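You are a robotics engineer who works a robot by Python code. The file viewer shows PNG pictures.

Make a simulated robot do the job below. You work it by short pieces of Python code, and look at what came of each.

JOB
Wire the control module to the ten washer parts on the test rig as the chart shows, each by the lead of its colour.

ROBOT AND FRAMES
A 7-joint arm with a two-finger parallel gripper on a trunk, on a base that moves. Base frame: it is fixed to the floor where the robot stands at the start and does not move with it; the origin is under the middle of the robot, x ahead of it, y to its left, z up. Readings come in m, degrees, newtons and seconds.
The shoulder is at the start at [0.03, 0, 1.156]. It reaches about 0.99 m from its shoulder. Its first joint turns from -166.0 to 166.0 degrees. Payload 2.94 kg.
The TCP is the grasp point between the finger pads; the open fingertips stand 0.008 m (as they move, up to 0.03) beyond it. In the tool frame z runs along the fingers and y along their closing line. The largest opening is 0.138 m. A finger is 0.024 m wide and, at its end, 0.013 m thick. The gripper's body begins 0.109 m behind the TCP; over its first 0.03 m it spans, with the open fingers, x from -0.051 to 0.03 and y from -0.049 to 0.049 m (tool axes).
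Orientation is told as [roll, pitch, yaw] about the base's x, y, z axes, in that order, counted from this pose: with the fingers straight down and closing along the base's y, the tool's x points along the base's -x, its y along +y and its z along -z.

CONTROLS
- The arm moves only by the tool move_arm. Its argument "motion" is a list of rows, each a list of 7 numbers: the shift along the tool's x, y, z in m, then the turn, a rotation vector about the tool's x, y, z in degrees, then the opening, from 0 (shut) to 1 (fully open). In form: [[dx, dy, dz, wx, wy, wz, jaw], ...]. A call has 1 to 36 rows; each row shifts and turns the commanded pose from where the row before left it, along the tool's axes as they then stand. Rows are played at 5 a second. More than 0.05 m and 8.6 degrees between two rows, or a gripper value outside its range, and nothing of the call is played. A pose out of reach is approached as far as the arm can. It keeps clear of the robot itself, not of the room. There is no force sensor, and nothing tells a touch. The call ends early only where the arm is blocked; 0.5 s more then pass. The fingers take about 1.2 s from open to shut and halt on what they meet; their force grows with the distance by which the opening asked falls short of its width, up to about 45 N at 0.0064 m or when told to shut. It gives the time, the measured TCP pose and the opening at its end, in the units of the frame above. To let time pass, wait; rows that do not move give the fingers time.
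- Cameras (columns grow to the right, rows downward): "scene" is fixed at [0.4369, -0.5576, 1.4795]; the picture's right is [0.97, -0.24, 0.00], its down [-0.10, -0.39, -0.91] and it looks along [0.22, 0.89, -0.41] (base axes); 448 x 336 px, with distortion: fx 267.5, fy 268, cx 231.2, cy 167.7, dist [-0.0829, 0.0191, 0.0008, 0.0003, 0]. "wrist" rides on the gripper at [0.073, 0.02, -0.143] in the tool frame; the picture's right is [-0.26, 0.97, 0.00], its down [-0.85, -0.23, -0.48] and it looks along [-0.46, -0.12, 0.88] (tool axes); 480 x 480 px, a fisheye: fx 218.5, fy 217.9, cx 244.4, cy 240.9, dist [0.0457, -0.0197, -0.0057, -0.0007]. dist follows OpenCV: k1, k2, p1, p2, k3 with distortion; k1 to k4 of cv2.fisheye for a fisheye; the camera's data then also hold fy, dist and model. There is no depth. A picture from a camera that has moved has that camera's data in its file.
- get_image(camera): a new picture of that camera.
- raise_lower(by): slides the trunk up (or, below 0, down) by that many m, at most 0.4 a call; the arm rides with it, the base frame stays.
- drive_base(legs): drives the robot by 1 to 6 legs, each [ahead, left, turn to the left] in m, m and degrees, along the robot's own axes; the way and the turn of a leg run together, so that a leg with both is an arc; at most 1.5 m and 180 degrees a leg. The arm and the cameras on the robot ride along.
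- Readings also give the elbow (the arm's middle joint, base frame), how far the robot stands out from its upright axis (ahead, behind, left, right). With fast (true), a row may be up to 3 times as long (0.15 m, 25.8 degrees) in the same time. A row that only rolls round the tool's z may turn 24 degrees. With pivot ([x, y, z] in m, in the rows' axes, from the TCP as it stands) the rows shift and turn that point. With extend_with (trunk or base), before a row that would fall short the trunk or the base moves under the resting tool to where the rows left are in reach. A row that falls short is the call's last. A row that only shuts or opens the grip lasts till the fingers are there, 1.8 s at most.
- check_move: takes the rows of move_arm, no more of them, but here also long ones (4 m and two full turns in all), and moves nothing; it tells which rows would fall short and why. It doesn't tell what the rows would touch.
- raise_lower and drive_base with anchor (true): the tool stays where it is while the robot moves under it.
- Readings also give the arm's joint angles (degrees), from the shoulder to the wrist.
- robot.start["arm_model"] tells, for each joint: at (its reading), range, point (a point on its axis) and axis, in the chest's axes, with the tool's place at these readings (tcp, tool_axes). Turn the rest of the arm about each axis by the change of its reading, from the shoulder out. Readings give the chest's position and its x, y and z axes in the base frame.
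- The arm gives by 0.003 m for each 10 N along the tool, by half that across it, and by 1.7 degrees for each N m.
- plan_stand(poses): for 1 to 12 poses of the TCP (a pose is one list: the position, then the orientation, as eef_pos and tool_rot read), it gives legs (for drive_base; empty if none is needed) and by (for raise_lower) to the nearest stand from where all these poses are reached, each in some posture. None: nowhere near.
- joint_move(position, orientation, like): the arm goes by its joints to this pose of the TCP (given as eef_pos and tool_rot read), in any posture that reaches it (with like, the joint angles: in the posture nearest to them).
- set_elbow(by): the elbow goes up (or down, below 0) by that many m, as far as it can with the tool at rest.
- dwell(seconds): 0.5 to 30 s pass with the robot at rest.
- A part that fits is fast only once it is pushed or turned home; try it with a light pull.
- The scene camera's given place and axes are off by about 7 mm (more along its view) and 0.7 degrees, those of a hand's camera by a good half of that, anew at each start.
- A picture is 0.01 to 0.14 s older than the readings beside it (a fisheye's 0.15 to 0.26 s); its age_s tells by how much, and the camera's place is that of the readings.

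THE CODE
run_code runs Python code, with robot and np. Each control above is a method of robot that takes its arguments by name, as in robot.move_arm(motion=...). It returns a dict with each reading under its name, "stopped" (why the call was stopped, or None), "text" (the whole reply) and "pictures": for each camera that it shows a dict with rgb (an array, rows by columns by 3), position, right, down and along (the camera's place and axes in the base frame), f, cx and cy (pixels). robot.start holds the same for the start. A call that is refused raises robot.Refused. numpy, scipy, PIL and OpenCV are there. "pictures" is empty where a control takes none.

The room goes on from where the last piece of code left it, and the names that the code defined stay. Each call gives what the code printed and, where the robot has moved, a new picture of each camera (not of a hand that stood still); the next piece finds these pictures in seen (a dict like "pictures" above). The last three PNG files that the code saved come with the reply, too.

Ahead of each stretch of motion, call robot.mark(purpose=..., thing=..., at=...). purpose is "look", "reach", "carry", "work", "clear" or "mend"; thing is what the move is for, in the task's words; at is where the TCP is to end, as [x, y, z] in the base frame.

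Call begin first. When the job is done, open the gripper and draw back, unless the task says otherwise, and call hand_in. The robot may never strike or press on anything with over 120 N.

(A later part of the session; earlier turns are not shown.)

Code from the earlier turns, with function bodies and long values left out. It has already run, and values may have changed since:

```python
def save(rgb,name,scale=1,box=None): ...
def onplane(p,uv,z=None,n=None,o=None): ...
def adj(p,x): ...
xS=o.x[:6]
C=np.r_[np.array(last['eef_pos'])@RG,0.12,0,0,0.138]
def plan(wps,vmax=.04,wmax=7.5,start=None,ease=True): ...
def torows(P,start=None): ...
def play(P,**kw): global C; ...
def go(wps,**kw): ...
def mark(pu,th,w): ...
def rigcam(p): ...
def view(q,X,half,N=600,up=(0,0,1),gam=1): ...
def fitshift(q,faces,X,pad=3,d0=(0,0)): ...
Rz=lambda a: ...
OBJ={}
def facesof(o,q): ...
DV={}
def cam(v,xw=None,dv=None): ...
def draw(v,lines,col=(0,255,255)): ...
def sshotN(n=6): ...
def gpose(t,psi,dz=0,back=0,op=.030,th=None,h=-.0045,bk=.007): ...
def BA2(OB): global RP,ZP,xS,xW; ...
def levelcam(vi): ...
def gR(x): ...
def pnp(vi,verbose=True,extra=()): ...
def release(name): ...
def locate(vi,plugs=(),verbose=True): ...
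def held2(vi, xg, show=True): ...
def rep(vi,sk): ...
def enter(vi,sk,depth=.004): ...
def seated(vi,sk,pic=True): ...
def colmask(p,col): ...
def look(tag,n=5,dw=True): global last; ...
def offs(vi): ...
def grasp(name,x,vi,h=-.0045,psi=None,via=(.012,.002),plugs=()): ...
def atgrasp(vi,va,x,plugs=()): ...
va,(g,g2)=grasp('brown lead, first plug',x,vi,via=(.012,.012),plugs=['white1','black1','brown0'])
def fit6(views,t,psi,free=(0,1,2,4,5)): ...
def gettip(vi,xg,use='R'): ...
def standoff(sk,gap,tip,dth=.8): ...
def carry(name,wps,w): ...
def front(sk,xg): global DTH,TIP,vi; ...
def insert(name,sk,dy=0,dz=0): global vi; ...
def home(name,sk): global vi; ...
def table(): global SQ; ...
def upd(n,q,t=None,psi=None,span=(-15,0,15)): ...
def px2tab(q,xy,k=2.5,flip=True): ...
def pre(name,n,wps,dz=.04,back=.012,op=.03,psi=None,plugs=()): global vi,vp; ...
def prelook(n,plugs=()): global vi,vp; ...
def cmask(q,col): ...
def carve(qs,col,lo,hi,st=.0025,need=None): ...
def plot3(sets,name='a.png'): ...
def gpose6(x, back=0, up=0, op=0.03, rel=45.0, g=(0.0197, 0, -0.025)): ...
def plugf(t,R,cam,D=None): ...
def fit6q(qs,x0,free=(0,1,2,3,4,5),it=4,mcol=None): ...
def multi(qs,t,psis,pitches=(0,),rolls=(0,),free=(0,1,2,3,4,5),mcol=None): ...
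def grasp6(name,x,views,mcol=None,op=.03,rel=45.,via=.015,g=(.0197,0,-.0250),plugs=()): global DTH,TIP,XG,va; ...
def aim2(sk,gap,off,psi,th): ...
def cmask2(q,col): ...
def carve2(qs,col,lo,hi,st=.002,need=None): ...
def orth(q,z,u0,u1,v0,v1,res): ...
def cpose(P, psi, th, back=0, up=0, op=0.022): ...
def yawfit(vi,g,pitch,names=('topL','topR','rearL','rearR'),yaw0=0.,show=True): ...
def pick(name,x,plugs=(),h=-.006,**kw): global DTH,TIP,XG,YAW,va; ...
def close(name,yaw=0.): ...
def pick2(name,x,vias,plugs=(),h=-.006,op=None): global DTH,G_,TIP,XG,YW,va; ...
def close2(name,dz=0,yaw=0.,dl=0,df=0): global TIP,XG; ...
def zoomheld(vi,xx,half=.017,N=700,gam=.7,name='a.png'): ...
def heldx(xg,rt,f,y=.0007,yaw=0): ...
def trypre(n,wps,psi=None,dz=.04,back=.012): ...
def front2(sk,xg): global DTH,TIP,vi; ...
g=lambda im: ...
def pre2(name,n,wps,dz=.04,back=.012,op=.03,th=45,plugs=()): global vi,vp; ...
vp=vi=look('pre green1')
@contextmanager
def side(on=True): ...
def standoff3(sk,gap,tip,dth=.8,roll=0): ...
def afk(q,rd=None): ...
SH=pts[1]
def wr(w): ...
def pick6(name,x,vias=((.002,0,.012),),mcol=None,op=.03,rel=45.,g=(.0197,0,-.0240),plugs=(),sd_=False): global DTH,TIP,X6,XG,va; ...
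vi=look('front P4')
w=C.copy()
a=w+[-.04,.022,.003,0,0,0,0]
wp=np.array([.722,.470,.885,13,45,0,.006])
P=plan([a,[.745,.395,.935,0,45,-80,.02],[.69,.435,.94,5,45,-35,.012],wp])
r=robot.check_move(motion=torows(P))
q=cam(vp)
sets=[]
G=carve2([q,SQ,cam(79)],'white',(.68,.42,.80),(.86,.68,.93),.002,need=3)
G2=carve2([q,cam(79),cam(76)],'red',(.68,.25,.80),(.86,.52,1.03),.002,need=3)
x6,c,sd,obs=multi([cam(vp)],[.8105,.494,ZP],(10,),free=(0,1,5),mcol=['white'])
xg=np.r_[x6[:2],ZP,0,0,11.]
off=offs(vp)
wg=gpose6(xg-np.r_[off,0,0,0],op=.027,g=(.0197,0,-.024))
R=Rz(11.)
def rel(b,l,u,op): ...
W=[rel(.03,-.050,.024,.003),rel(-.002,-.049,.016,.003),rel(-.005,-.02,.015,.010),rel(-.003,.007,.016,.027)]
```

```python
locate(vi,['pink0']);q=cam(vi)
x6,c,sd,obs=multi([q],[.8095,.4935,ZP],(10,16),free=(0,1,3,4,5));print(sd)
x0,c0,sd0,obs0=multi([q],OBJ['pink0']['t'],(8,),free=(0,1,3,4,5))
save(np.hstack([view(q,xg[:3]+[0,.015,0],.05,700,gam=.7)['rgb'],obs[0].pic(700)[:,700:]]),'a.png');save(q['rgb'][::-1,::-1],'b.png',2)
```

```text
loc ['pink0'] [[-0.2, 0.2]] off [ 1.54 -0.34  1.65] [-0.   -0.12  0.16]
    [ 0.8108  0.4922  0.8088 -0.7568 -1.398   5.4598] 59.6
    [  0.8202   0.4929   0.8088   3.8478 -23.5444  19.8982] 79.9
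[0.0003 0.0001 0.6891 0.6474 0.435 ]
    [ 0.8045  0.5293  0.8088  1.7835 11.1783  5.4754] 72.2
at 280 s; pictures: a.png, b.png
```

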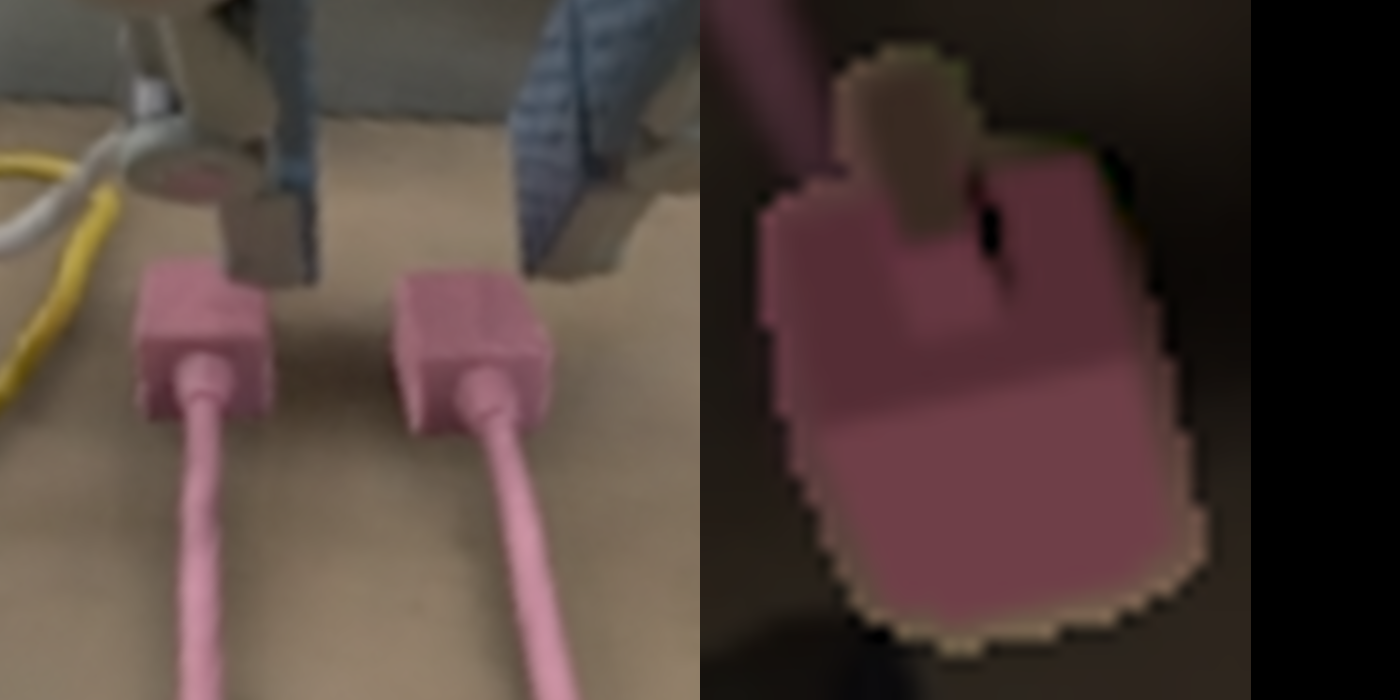

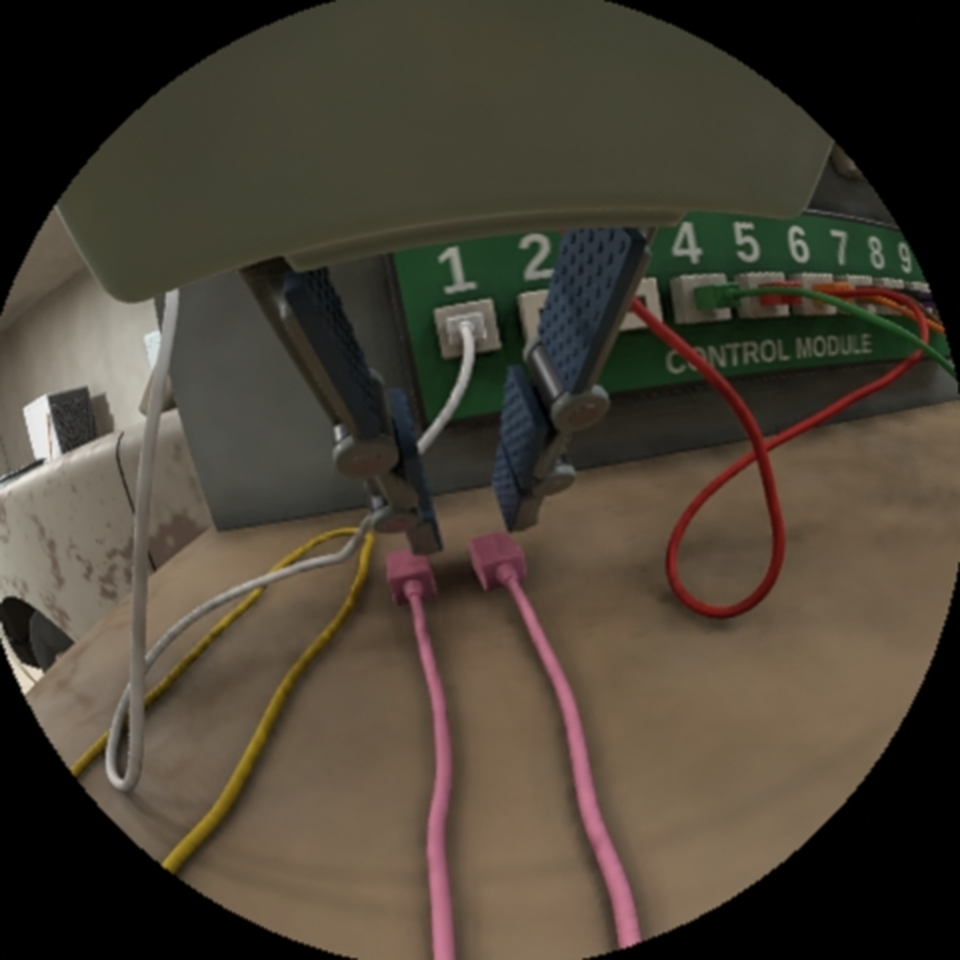

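```python
R_=[fit6q([q],np.r_[.8108,.493,ZP,0,0,a],(0,1,5)) for a in(6,10,13,16,19)]
for r_ in R_: print(r_[0].round(4),round(r_[1],1))
def ovl(q,x,half=.022,N=600,gam=.6):
    v=view(q,x[:3],half,N,gam=gam);raw=v['rgb'].copy();return raw,draw(v,[f[0] for f in plugf(x[:3],gR(x),q['position']) if f[1]<7 or f[1]>=13])
xb=min(R_,key=lambda a:a[1])[0]
r1,i1=ovl(q,xb);r2,i2=ovl(q,np.r_[.8108,.4932,ZP,0,0,13.5])
x67=fit6q([cam(67)],np.r_[.8113,.4941,ZP,0,0,13.5],(0,1,5),mcol=['white']);print(x67[0],x67[1]);r3,i3=ovl(cam(67),x67[0])
x70=fit6q([cam(vp-1)],np.r_[.8113,.4941,ZP,0,0,13.5],(0,1,5),mcol=['white']);print(x70[0],x70[1]);r4,i4=ovl(cam(vp-1),x70[0])
save(np.vstack([np.hstack([r1,i1,i2]),np.hstack([i3,r4,i4])]),'a.png')
```

```text
[0.8108 0.493  0.8088 0.     0.     6.    ] 57.6
[0.81   0.4911 0.8088 0.     0.     4.38  ] 67.4
[ 0.8096  0.4913  0.8088  0.      0.     13.5637] 38.4
[ 0.8097  0.4914  0.8088  0.      0.     13.8374] 39.0
[ 0.8098  0.4914  0.8088  0.      0.     13.8688] 41.6
[ 0.8108  0.4921  0.8088  0.      0.     16.0277] 25.26363606782052
[ 0.8095  0.4935  0.8088  0.      0.     15.2761] 82.82935762835986
at 280 s; pictures: a.png
```

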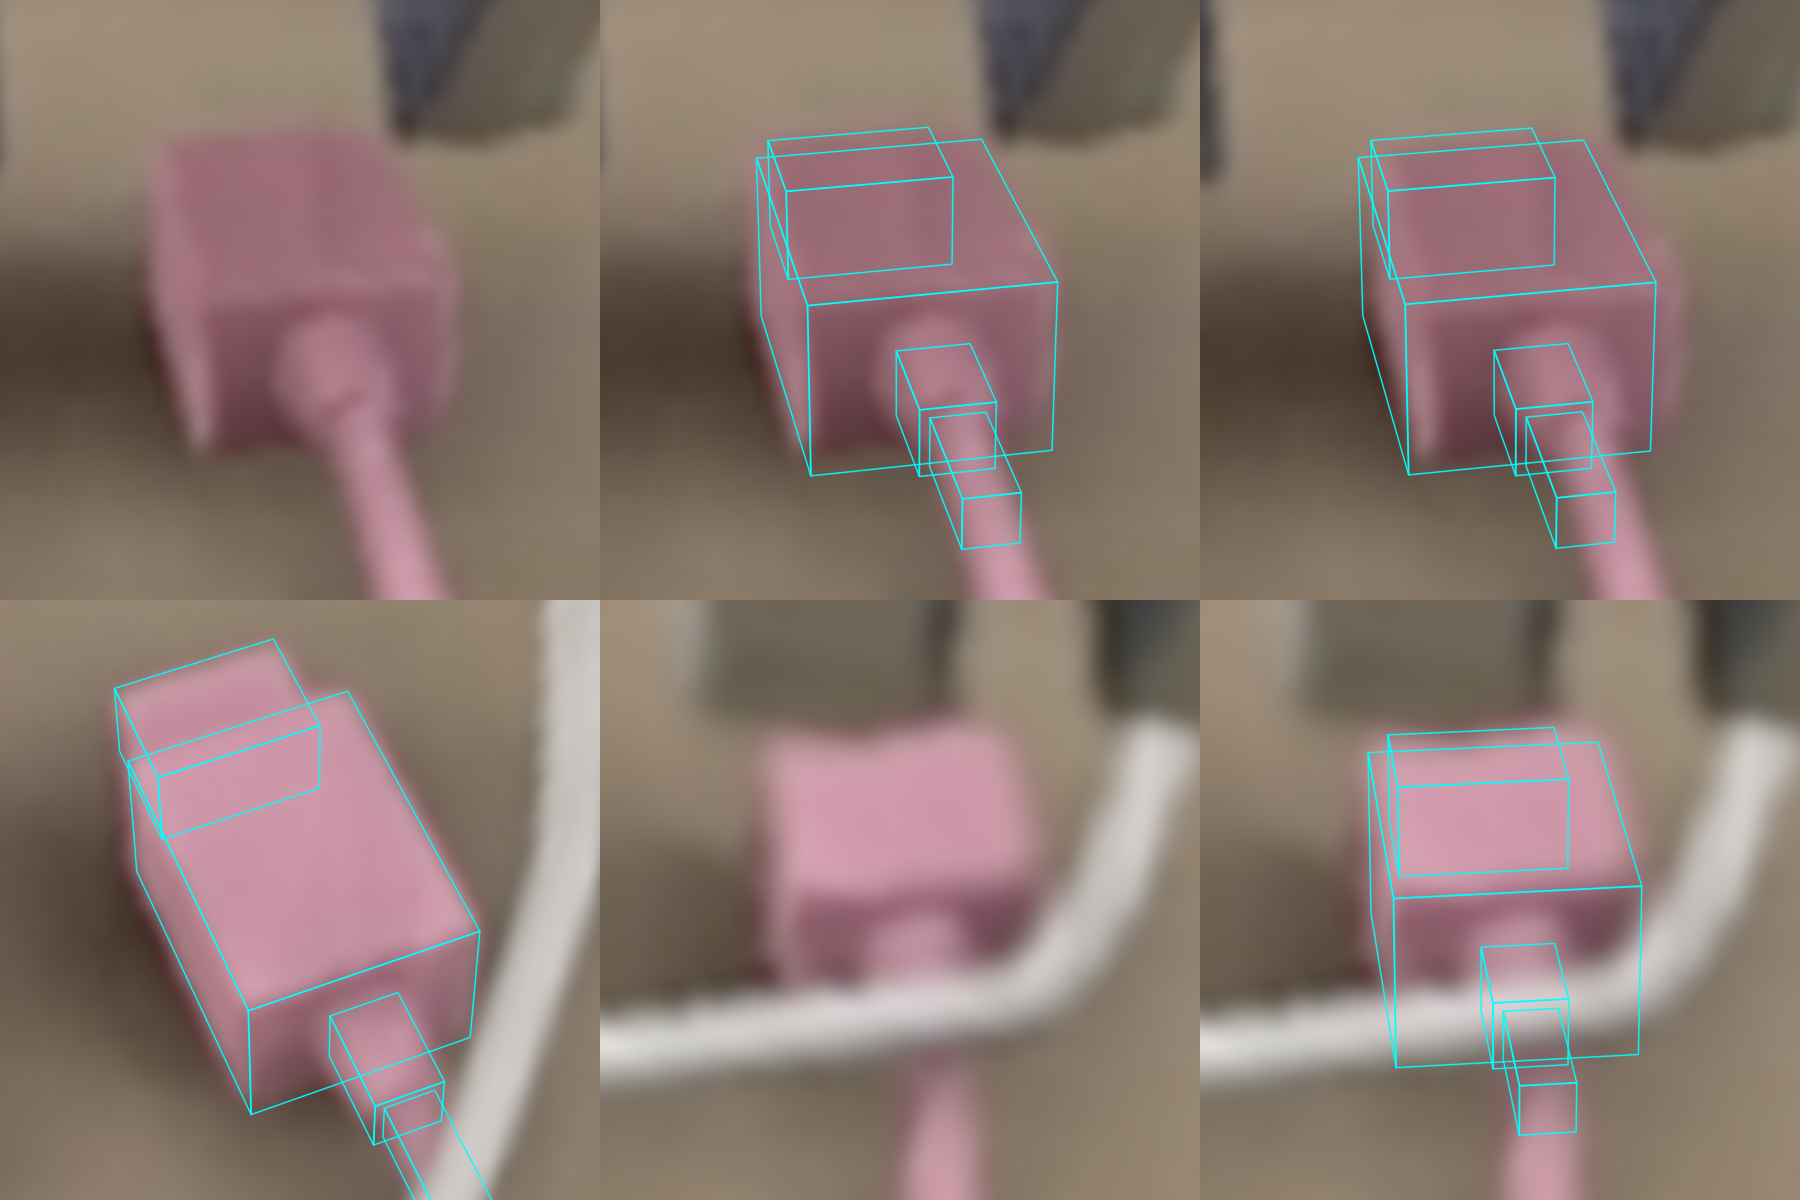

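```python
OBJ['pink0'].update(t=np.array([.8094,.5305,ZP]))
pick6('pink lead',[.8103,.4915,ZP,0,0,14.3],vias=((.001,0,.010),),op=.026,plugs=['pink0'])
```

```text
t 280.7 stop None rig [0.7914 0.4883 0.8324] rot [-0.1, -44.8, 25.7] op 0.0269 q [-53.2, 60.0, -34.2, 109.0, -16.6, -26.9, 49.1]
   err mm,deg [1.8 1.3 0.4] [-0.12  0.18 -0.07]
loc ['pink0'] [[0.4, 0.1]] off [1.58 1.73 0.94] [-0.06 -0.13 -0.11]
plug [ 0.8153  0.491   0.8088 -5.05   -4.6688  8.4734] 38 in jaws [ 23.8  -3.6 -24.2] from pre [ 19.1  -1.9 -24.2] rpy [-5.  -4.5 -5.7]
   x by z reading 22.0
   x by size [-15.3   3.6  -3.8] 81
rearTop 0.85 (snr 18) bottom -0.65 (1) front/nose 0.95 (7) frontR 0.90 (10); nose-front 0.44
   pitch -0.1 tip [ 42.75   0.7  -24.48]
at 281 s; pictures: scene, wrist, a.png, b.png
```

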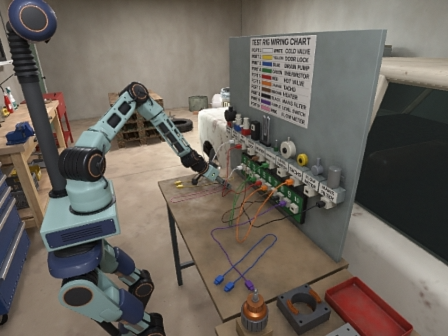

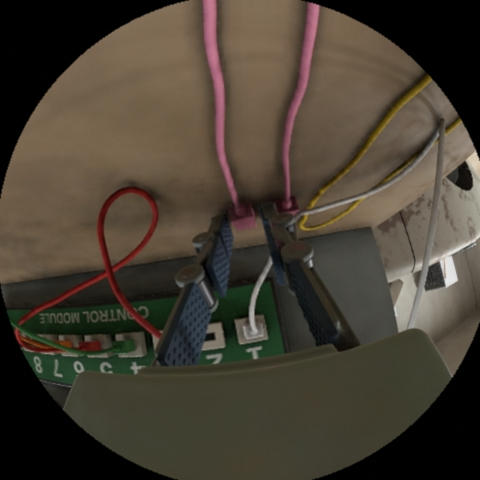

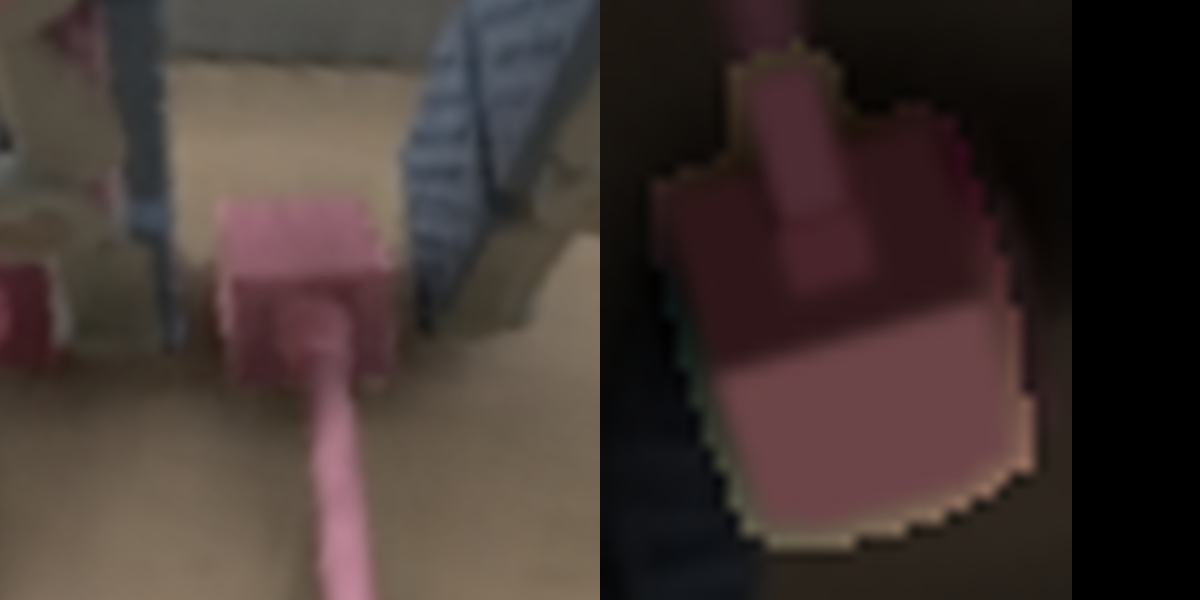

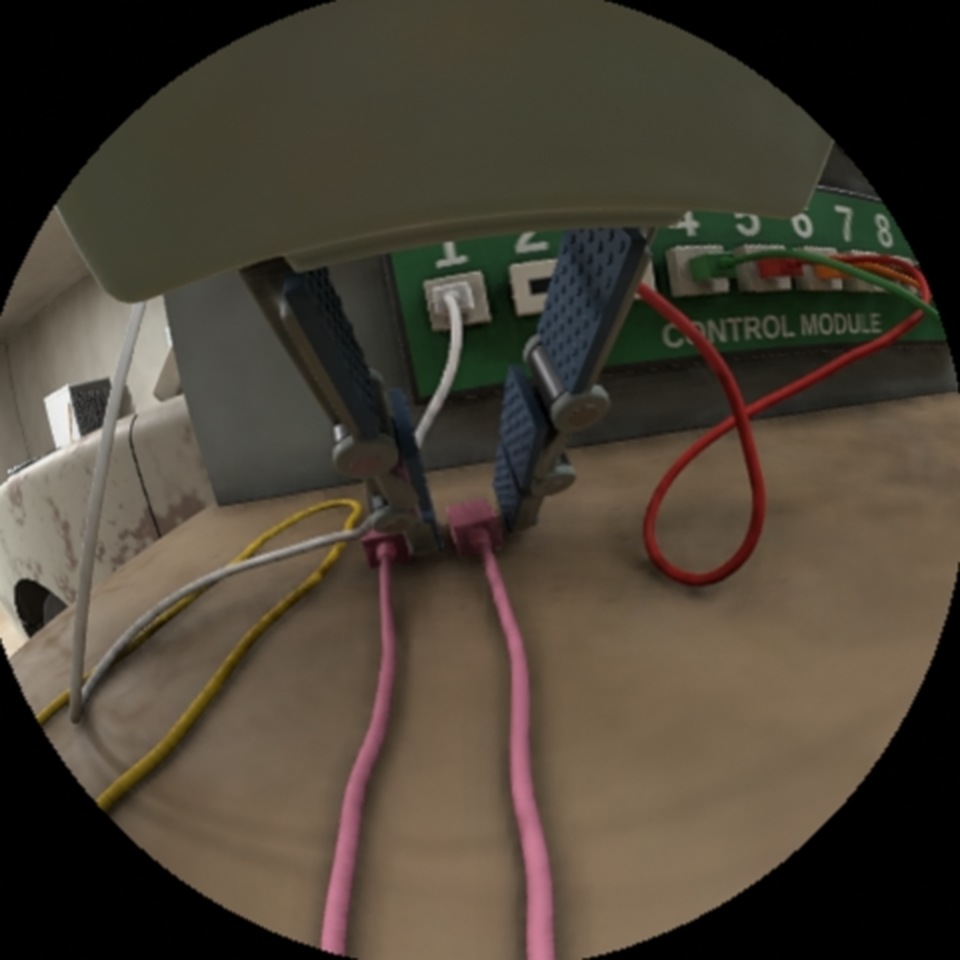

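```python
XG=.0198;TIP,DTH=gettip(va,XG)
xx=yawfit(va,np.array([XG,-.0004,-.0238]),0)
lc=levelcam(va);vv=view(lc,[.0195,0,-.0225],.018,800,gam=1);raw=vv['rgb'].astype(float);ch=np.clip((raw[...,0]-raw[...,1])/(raw.sum(2)+30)*1600,0,255);ch=np.dstack([ch]*3).astype(np.uint8)
xx=np.array([XG,-.0004,-.0238,0,0,0]);vv['rgb']=ch.copy();im=draw(vv,[f[0] for f in plugf(xx[:3],gR(xx),lc['position']) if f[1]<7]);
vv['rgb']=(255*(raw/255)**.55).astype(np.uint8);im2=draw(vv,[f[0] for f in plugf(xx[:3],gR(xx),lc['position']) if f[1]<7]);save(np.hstack([im2,im]),'a.png')
```

```text
rearTop 1.60 (snr 18) bottom 3.05 (1) front/nose 1.60 (7) frontR 1.40 (10); nose-front 0.47
   pitch 0.5 tip [ 40.9    0.7  -24.08]
   y -0.20 yaw 2.7 sd 1.1 [('topL', -0.2), ('topL', 0.0), ('topL', -0.4), ('topR', 0.6), ('topR', -0.4), ('topR', 0.4), ('topR', 0.6), ('rearL', -0.1), ('rearL', -0.5), ('rearR', 0.4), ('rearR', 0.2), ('rearR', -0.2)]
at 281 s; pictures: a.png
```

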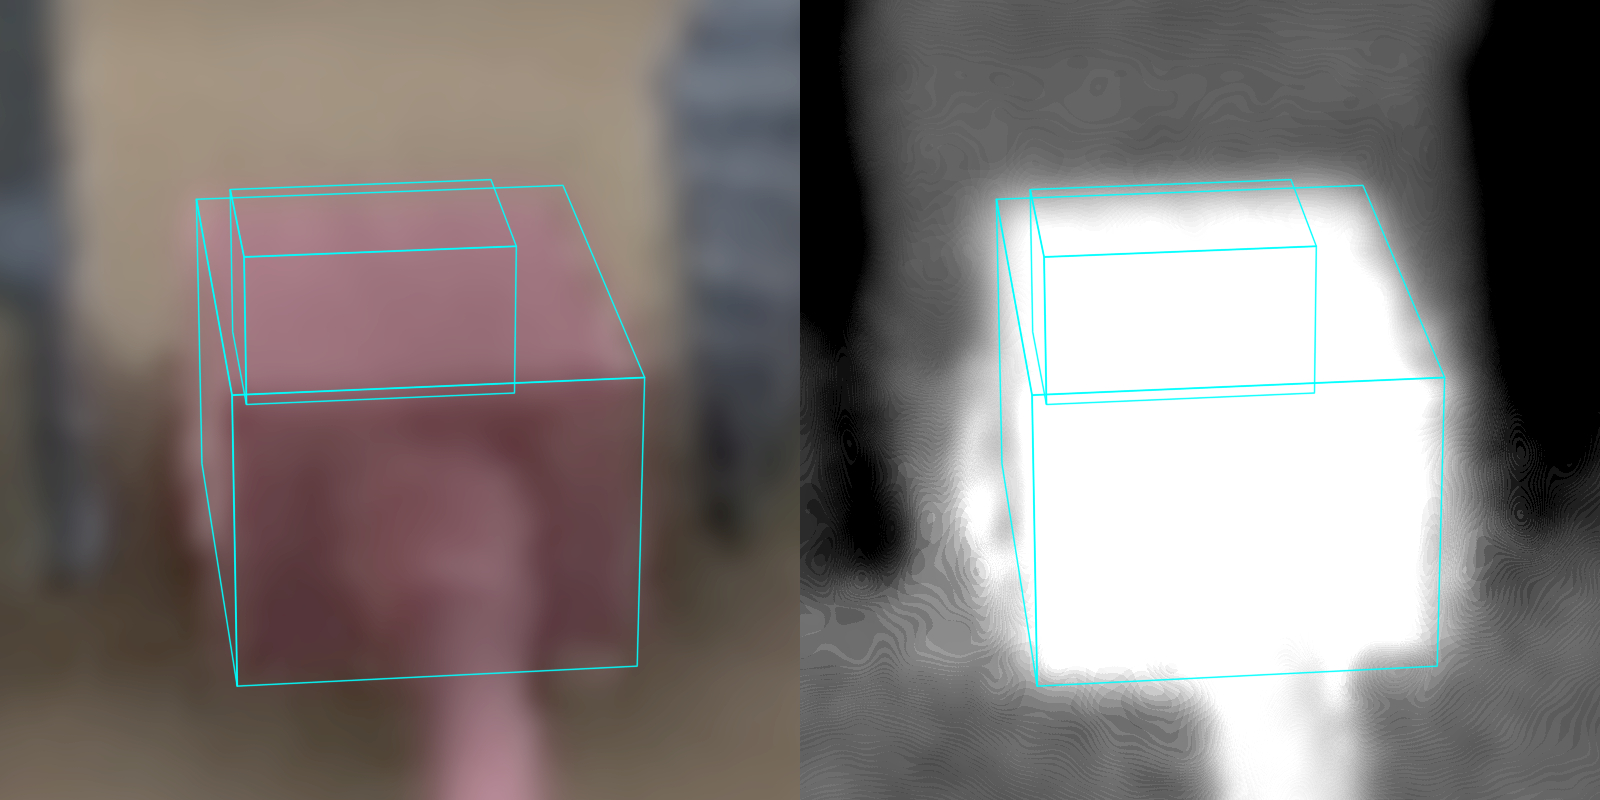

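```python
close2('pink lead',dl=-.0007)
W=[[.765,.48,.858,11,45,0,0],[.67,.44,.94,-12,45,0,0],[.60,.28,1.03,-62,45,0,0],[.55,.08,1.07,-88,45,0,0],[.535,-.04,1.07,-90,45,0,0]]
P=plan(W,vmax=.035);print(len(P),min(np.linalg.norm(wr(w)-SH) for w in P));r=robot.check_move(motion=torows(P));print(r['text'])
if 'every row' in r['text']:
    mark('carry','pink lead',W[-1]);play(P);robot.dwell(seconds=.5);save(table(),'c.png');save(SQ['rgb'],'b.png',5,(150,130,330,300))
```

```text
t 282.1 stop None rig [0.7914 0.4874 0.8313] rot [-0.1, -44.8, 26.1] op 0.0182 q [-52.8, 59.9, -34.0, 109.1, -17.0, -27.3, 48.9]
   err mm,deg [ 1.6  1.1 -0.7] [-0.12  0.18  0.33]
opening 0.0182
23 0.358357866332038
every row is in reach
t 287.2 stop None rig [ 0.5383 -0.0396  1.0708] rot [-0.4, -45.1, -78.0] op 0.0182 q [-52.6, 44.9, -87.3, 128.7, 10.4, 25.9, 57.1]
   err mm,deg [3.3 0.4 0.8] [-0.1   0.28  0.32]
at 288 s; pictures: scene, wrist, c.png, b.png
```

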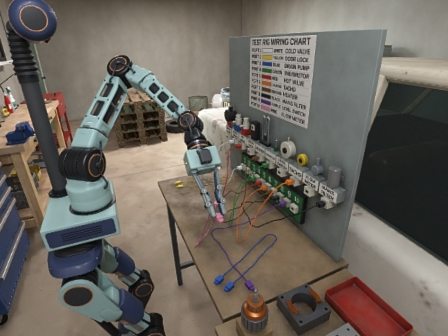

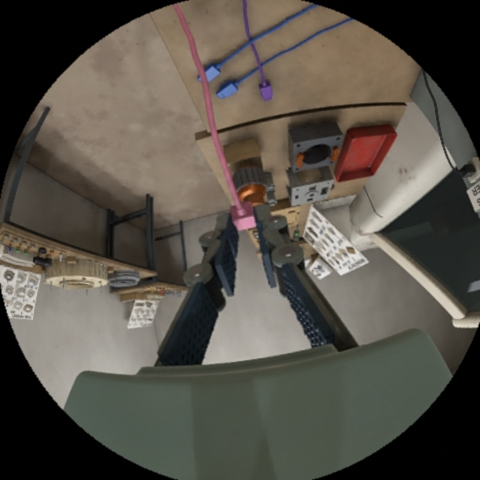

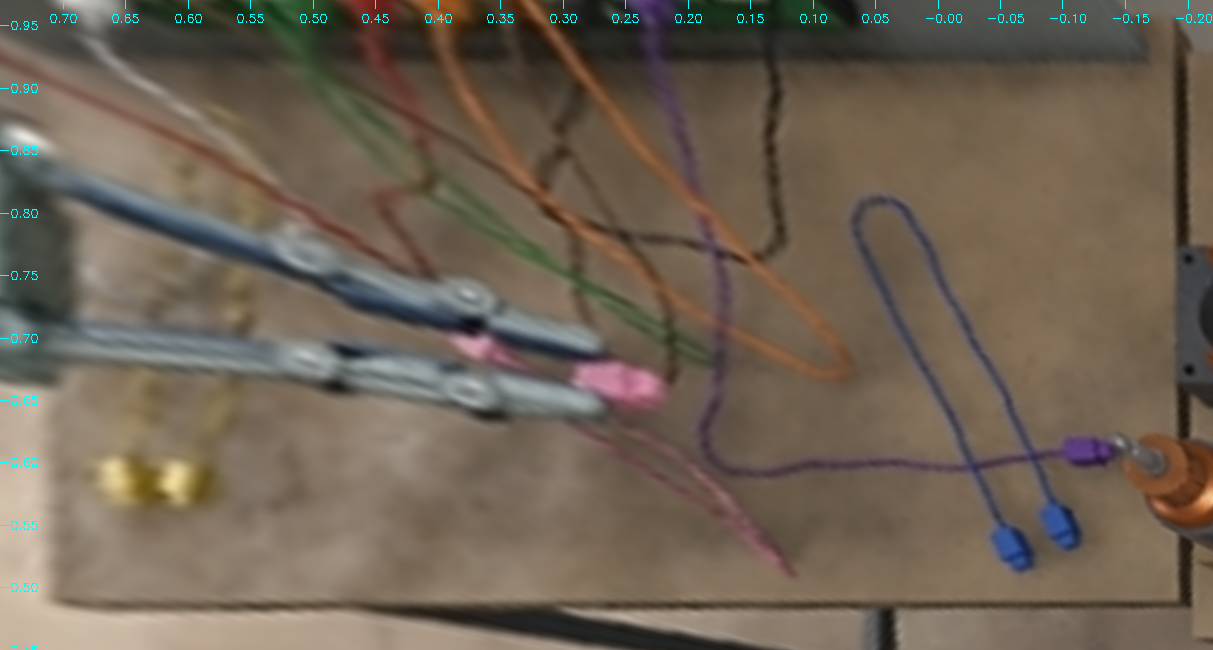

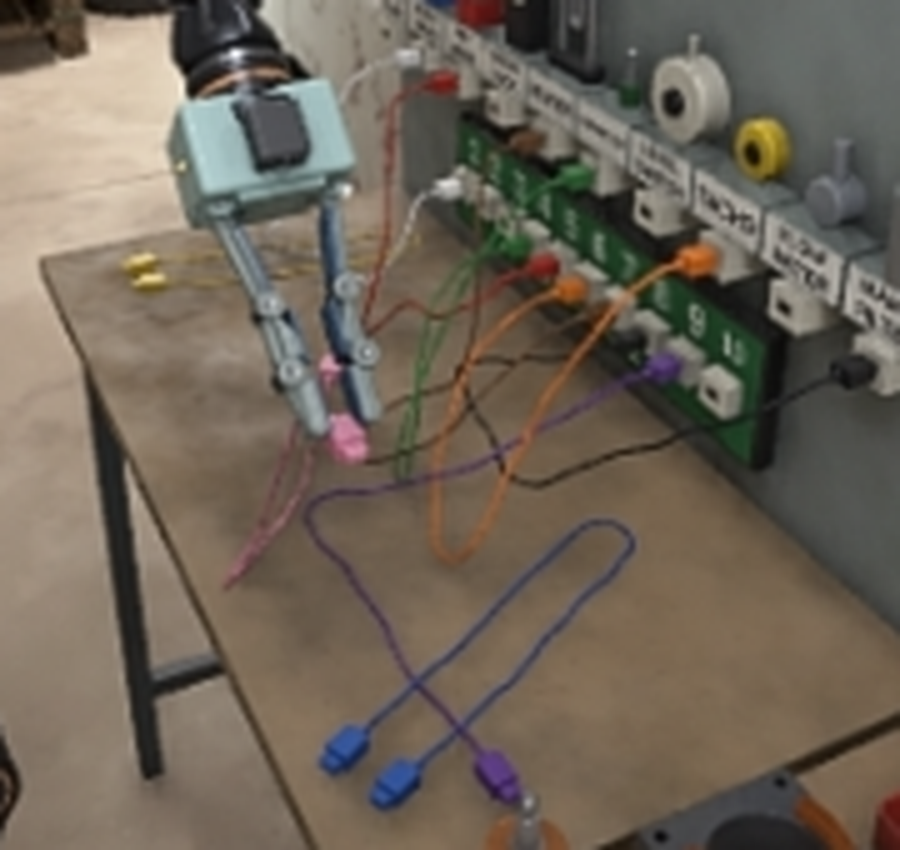

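```python
w=standoff3('P10',.0095,TIP,DTH+1)
r=carry('pink lead',[[.60,-.045,1.03,-58,45,0,0],[.69,-.005,.98,-12,45.5,0,0],[.775,.012,.955,0,46,0,0]],w)
front2('P10',XG)
```

```text
t 291.8 stop None rig [0.8433 0.0555 0.9296] rot [0.0, -46.2, 11.5] op 0.0182 q [9.4, 44.9, -18.3, 104.3, -60.9, -29.1, 51.3]
   err mm,deg [ 4.5  1.5 -0.1] [-0.    0.29  0.1 ]
pnp ['level'] rms 0.02 off [3.51 1.13 0.41] [-0.09  0.14  0.12]
rearTop 1.40 (snr 14) bottom 1.35 (5) front/nose 1.35 (32) frontR 1.45 (8); nose-front 0.47
   pitch -0.1 tip [ 40.9    0.7  -23.93]
   TIP [-7.85  0.18  0.46]
   before [ 40.9    0.7  -24.08] 0.5
at 292 s; pictures: scene, wrist, a.png, b.png, c.png
```

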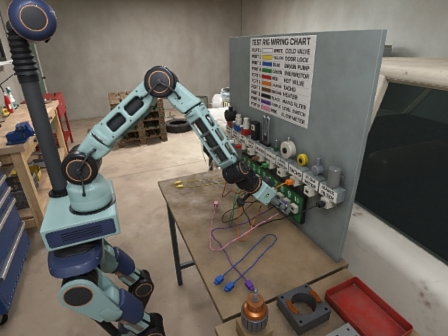

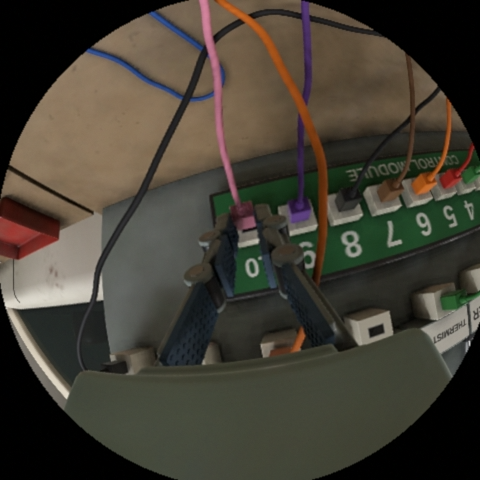

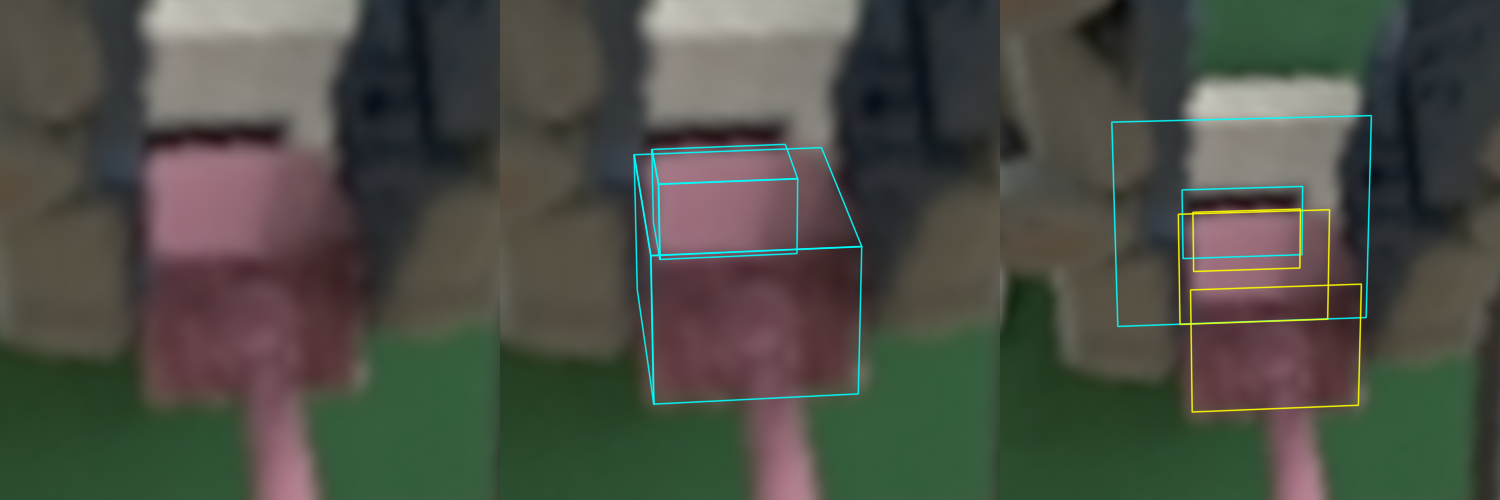

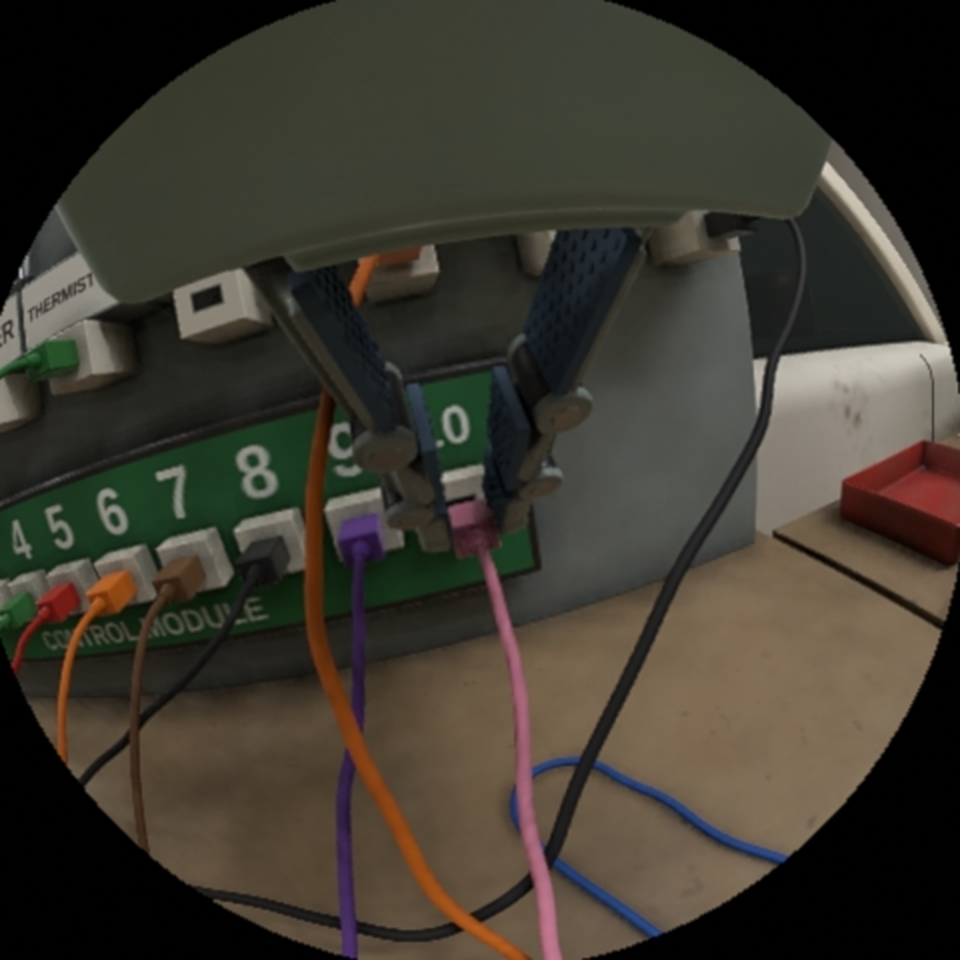

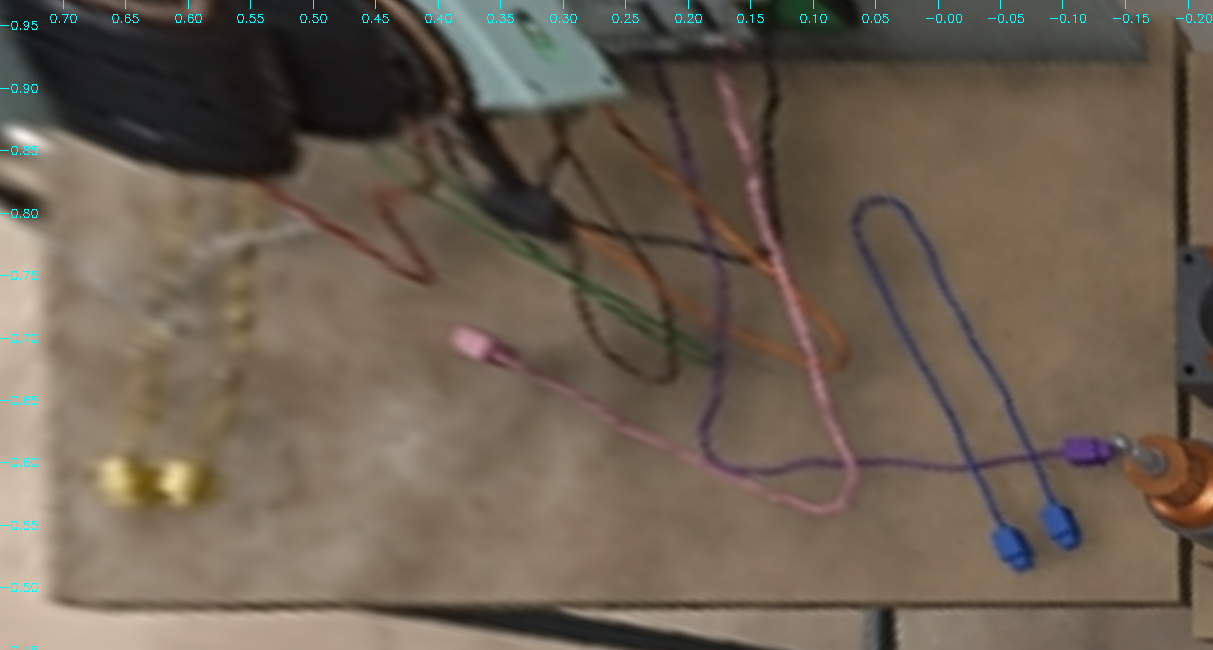

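```python
DTH=.4
ok=insert('pink lead','P10',dz=-.0002)
```

```text
t 293.5 stop None rig [0.8534 0.0565 0.9304] rot [-0.1, -44.9, 11.7] op 0.0182 q [10.3, 45.5, -16.6, 101.0, -66.7, -26.2, 57.0]
   err mm,deg [-1.2  2.7  0.6] [-0.07  0.5   0.23]
no holes
   TIP [4.44 0.15 1.18]
t 294.9 stop None rig [0.8615 0.0561 0.9304] rot [0.1, -44.7, 11.7] op 0.0182 q [10.9, 46.4, -15.7, 98.9, -69.8, -25.2, 60.0]
   err mm,deg [-6.   2.3  0.6] [0.07 0.7  0.37]
no holes
   TIP [10.47  0.48  1.13]
t 295.7 stop None rig [0.8616 0.0561 0.9305] rot [0.1, -44.6, 11.6] op 0.0182 q [11.0, 46.4, -15.5, 98.7, -70.4, -24.9, 60.7]
   err mm,deg [-8.9  2.3  0.7] [0.07 0.8  0.27]
no holes
   TIP [ 8.63  0.32 -0.77]
t 297.2 stop None rig [0.8612 0.0562 0.93  ] rot [0.0, -45.4, 11.8] op 0.0182 q [10.5, 46.0, -16.2, 100.2, -66.4, -26.1, 56.7]
   err mm,deg [4.8 2.4 0.2] [ 0.  -0.   0.4]
no holes
   TIP [10.1  -0.45 -0.01]
rearTop 1.40 (snr 13) bottom 1.60 (7) front/nose 1.00 (20) frontR 1.15 (7); nose-front 0.47
CHECK
at 298 s; pictures: scene, wrist, a.png
```

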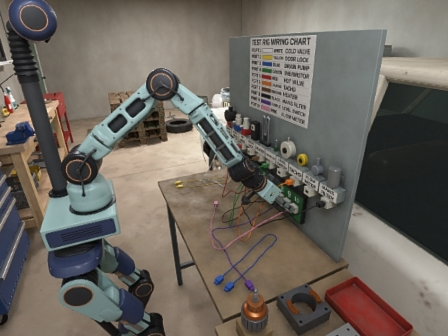

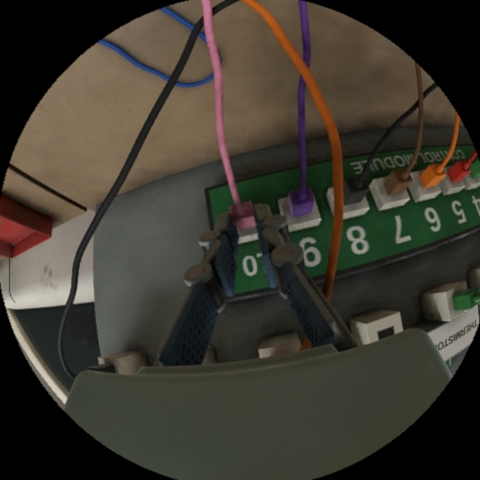

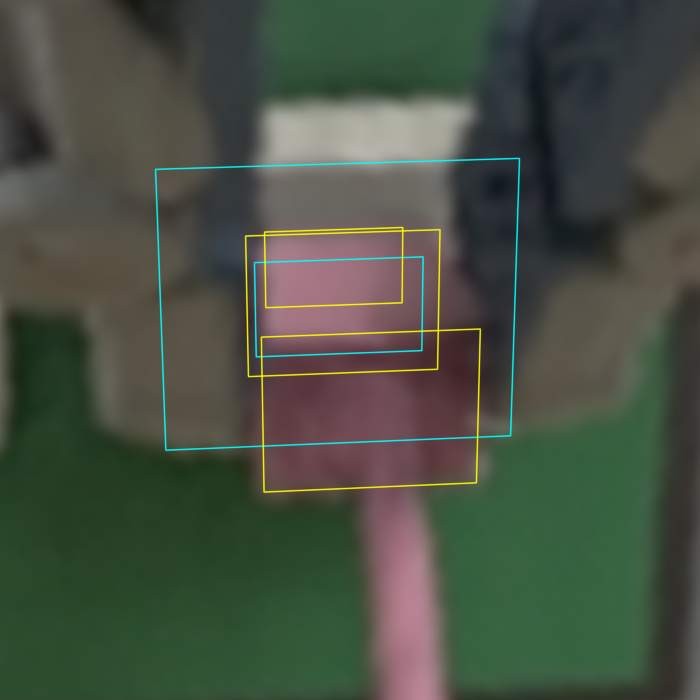

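```python
im=table();save(im,'c.png')
xa,c,sd,obs=multi([SQ],[.696,.368,ZP],(55,65),free=(0,1,5))
with side(): xb,c2,sd,obs2=multi([SQ],[.696,.366,.8107],(55,65),free=(0,1,5))
save(np.vstack([obs[0].pic(400),obs2[0].pic(400)]),'a.png')
OBJ['pink0'].update(t=xa[:3],psi=xa[5])
wps=[[.72,.06,1.0,8,45,0,.03],[.665,.22,.98,40,45,0,.03]];trypre('pink0',wps)
```

```text
[ 0.6915  0.3626  0.8088  0.      0.     62.177 ] 20.0
    [ 0.6915  0.3626  0.8088  0.      0.     62.6585] 20.4
    [ 0.6889  0.3559  0.8107  0.      0.     60.2319] 20.3
    [ 0.7012  0.3698  0.8107  0.      0.     56.5956] 66.9
16
every row is in reach
at 298 s; pictures: scene, wrist, c.png, a.png
```

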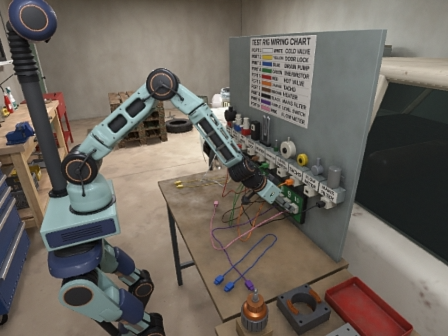

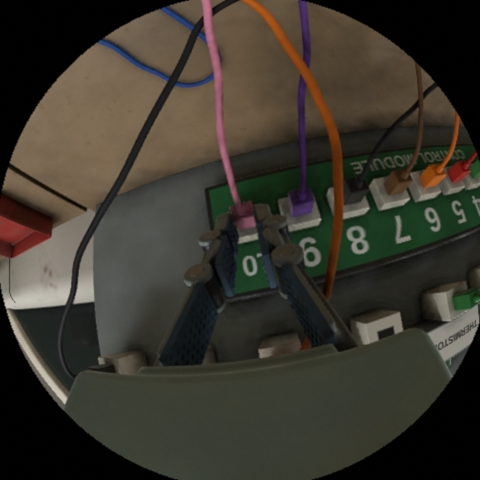

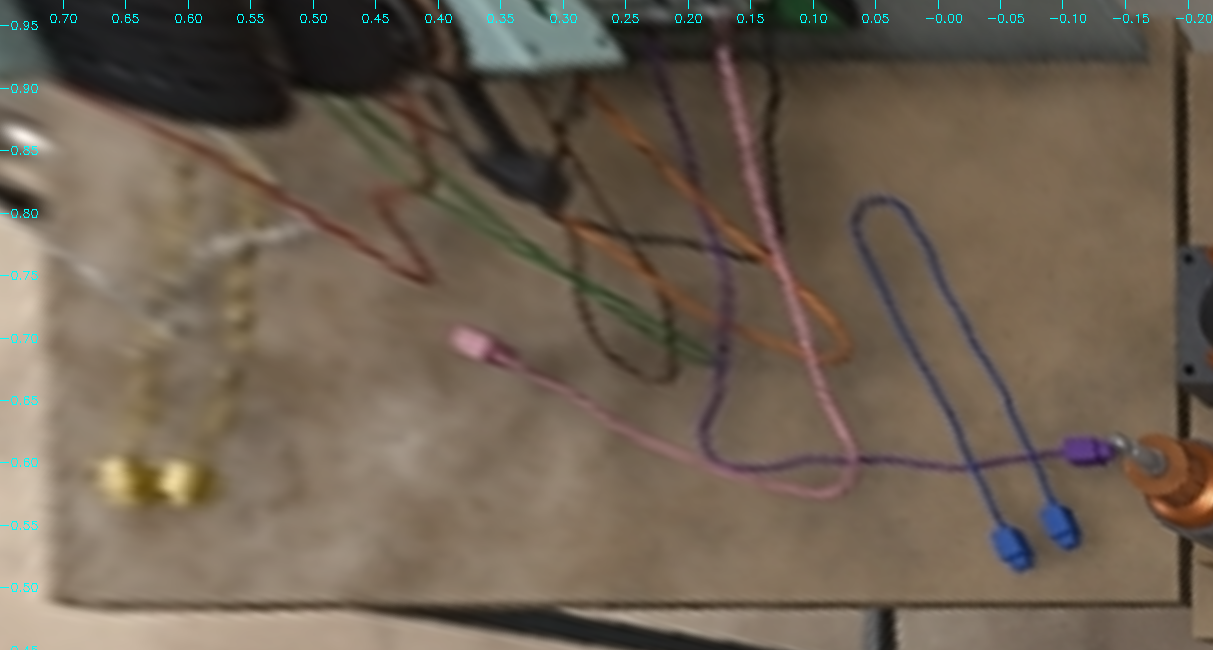

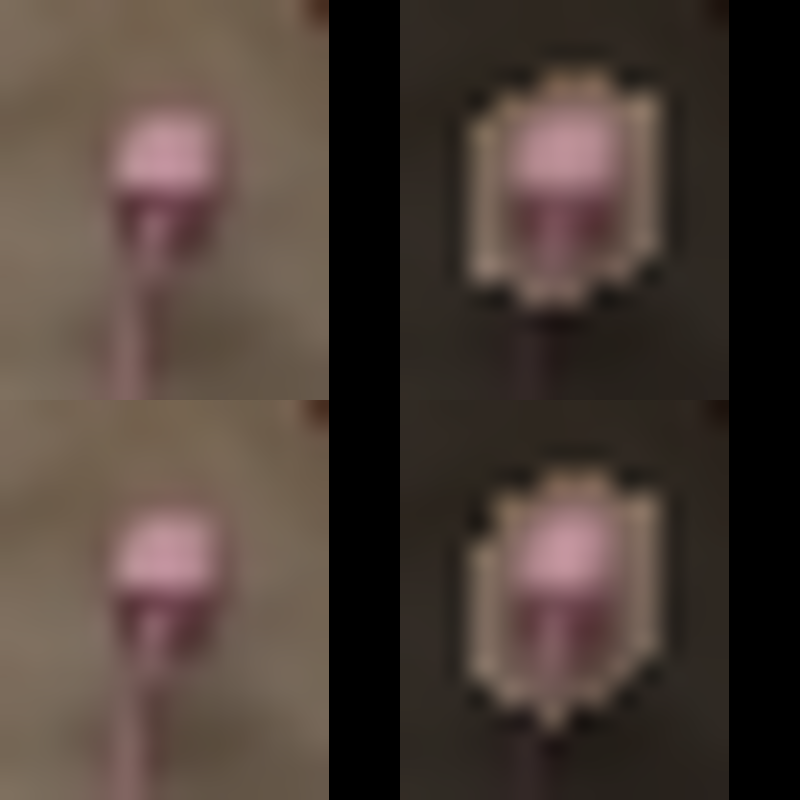

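```python
def prelook2(n,plugs=(),mcol=None,span=(-6,0,6)):
    global vi,vp
    vp=vi=look('pre '+n)
    try: locate(vi,plugs)
    except Exception as e: print('no loc');DV.pop(vi,None)
    q=cam(vi);o=OBJ[n];ps=[o['psi']+s for s in span]
    uv,c,_=fitshift(q,facesof(o,q),o['t'],pad=2);t=onplane(q,uv,z=ZP)
    print(' flat');xa,c,sd,obs=multi([q],t,ps,free=(0,1,3,4,5),mcol=mcol)
    with side(): print(' side');xb,c2,sd,obs2=multi([q],onplane(q,uv,z=.8107),ps,free=(0,1,3,4,5),mcol=mcol);pb=obs2[0].pic(500)[:,500:]
    save(np.hstack([view(q,t,.045,500,gam=.7)['rgb'],obs[0].pic(500)[:,500:],pb]),'a.png');save(q['rgb'][::-1,::-1],'b.png',2)
    return xa,xb
def pre3(name,n,wps,dz=.04,back=.012,op=.03,th=45,**kw):
    o=OBJ[n];w=gpose(o['t'],o['psi'],dz,back,op=op,th=th);P=plan(list(wps)+[w])
    mark('reach',name,w);play(P);return prelook2(n,**kw)
a=release('pink lead');wps[0][1]=.045
xa,xb=pre3('pink lead','pink0',[a]+wps,plugs=['yellow0','yellow1'])
```

```text
t 298.6 stop None rig [0.8623 0.0549 0.9297] rot [0.1, -45.6, 11.6] op 0.0294 q [10.7, 46.2, -16.1, 99.7, -66.7, -26.1, 57.0]
   err mm,deg [ 3.9  1.1 -0.1] [ 0.07 -0.2   0.27]
t 301.8 stop None rig [0.6789 0.3364 0.8735] rot [0.5, -45.0, 73.5] op 0.03 q [5.6, 43.9, -7.7, 120.6, -88.8, -47.9, 23.1]
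   err mm,deg [ 2.2  1.9 -0.5] [0.17 0.31 0.28]
loc ['P3', 'yellow0', 'yellow1'] [[-0.0, -0.0], [0.2, -0.2], [-0.3, 0.5]] off [ 2.23  1.13 -0.14] [0.23 0.26 0.05]
 flat
    [ 0.691   0.3641  0.8088 -0.9544 -0.8617 60.6898] 29.4
    [ 0.691   0.364   0.8088 -0.6551 -1.6207 60.6234] 30.4
    [ 0.6903  0.3635  0.8088  3.6226  0.6334 53.2853] 63.4
 side
    [ 0.6868  0.3591  0.8107 -2.437   0.0614 62.8601] 57.9
    [  0.6885   0.3579   0.8107 -13.6822   3.3286  67.7408] 64.7
    [ 0.6869  0.3591  0.8107  1.454   0.6956 54.3124] 74.3
at 302 s; pictures: scene, wrist, a.png, b.png
```

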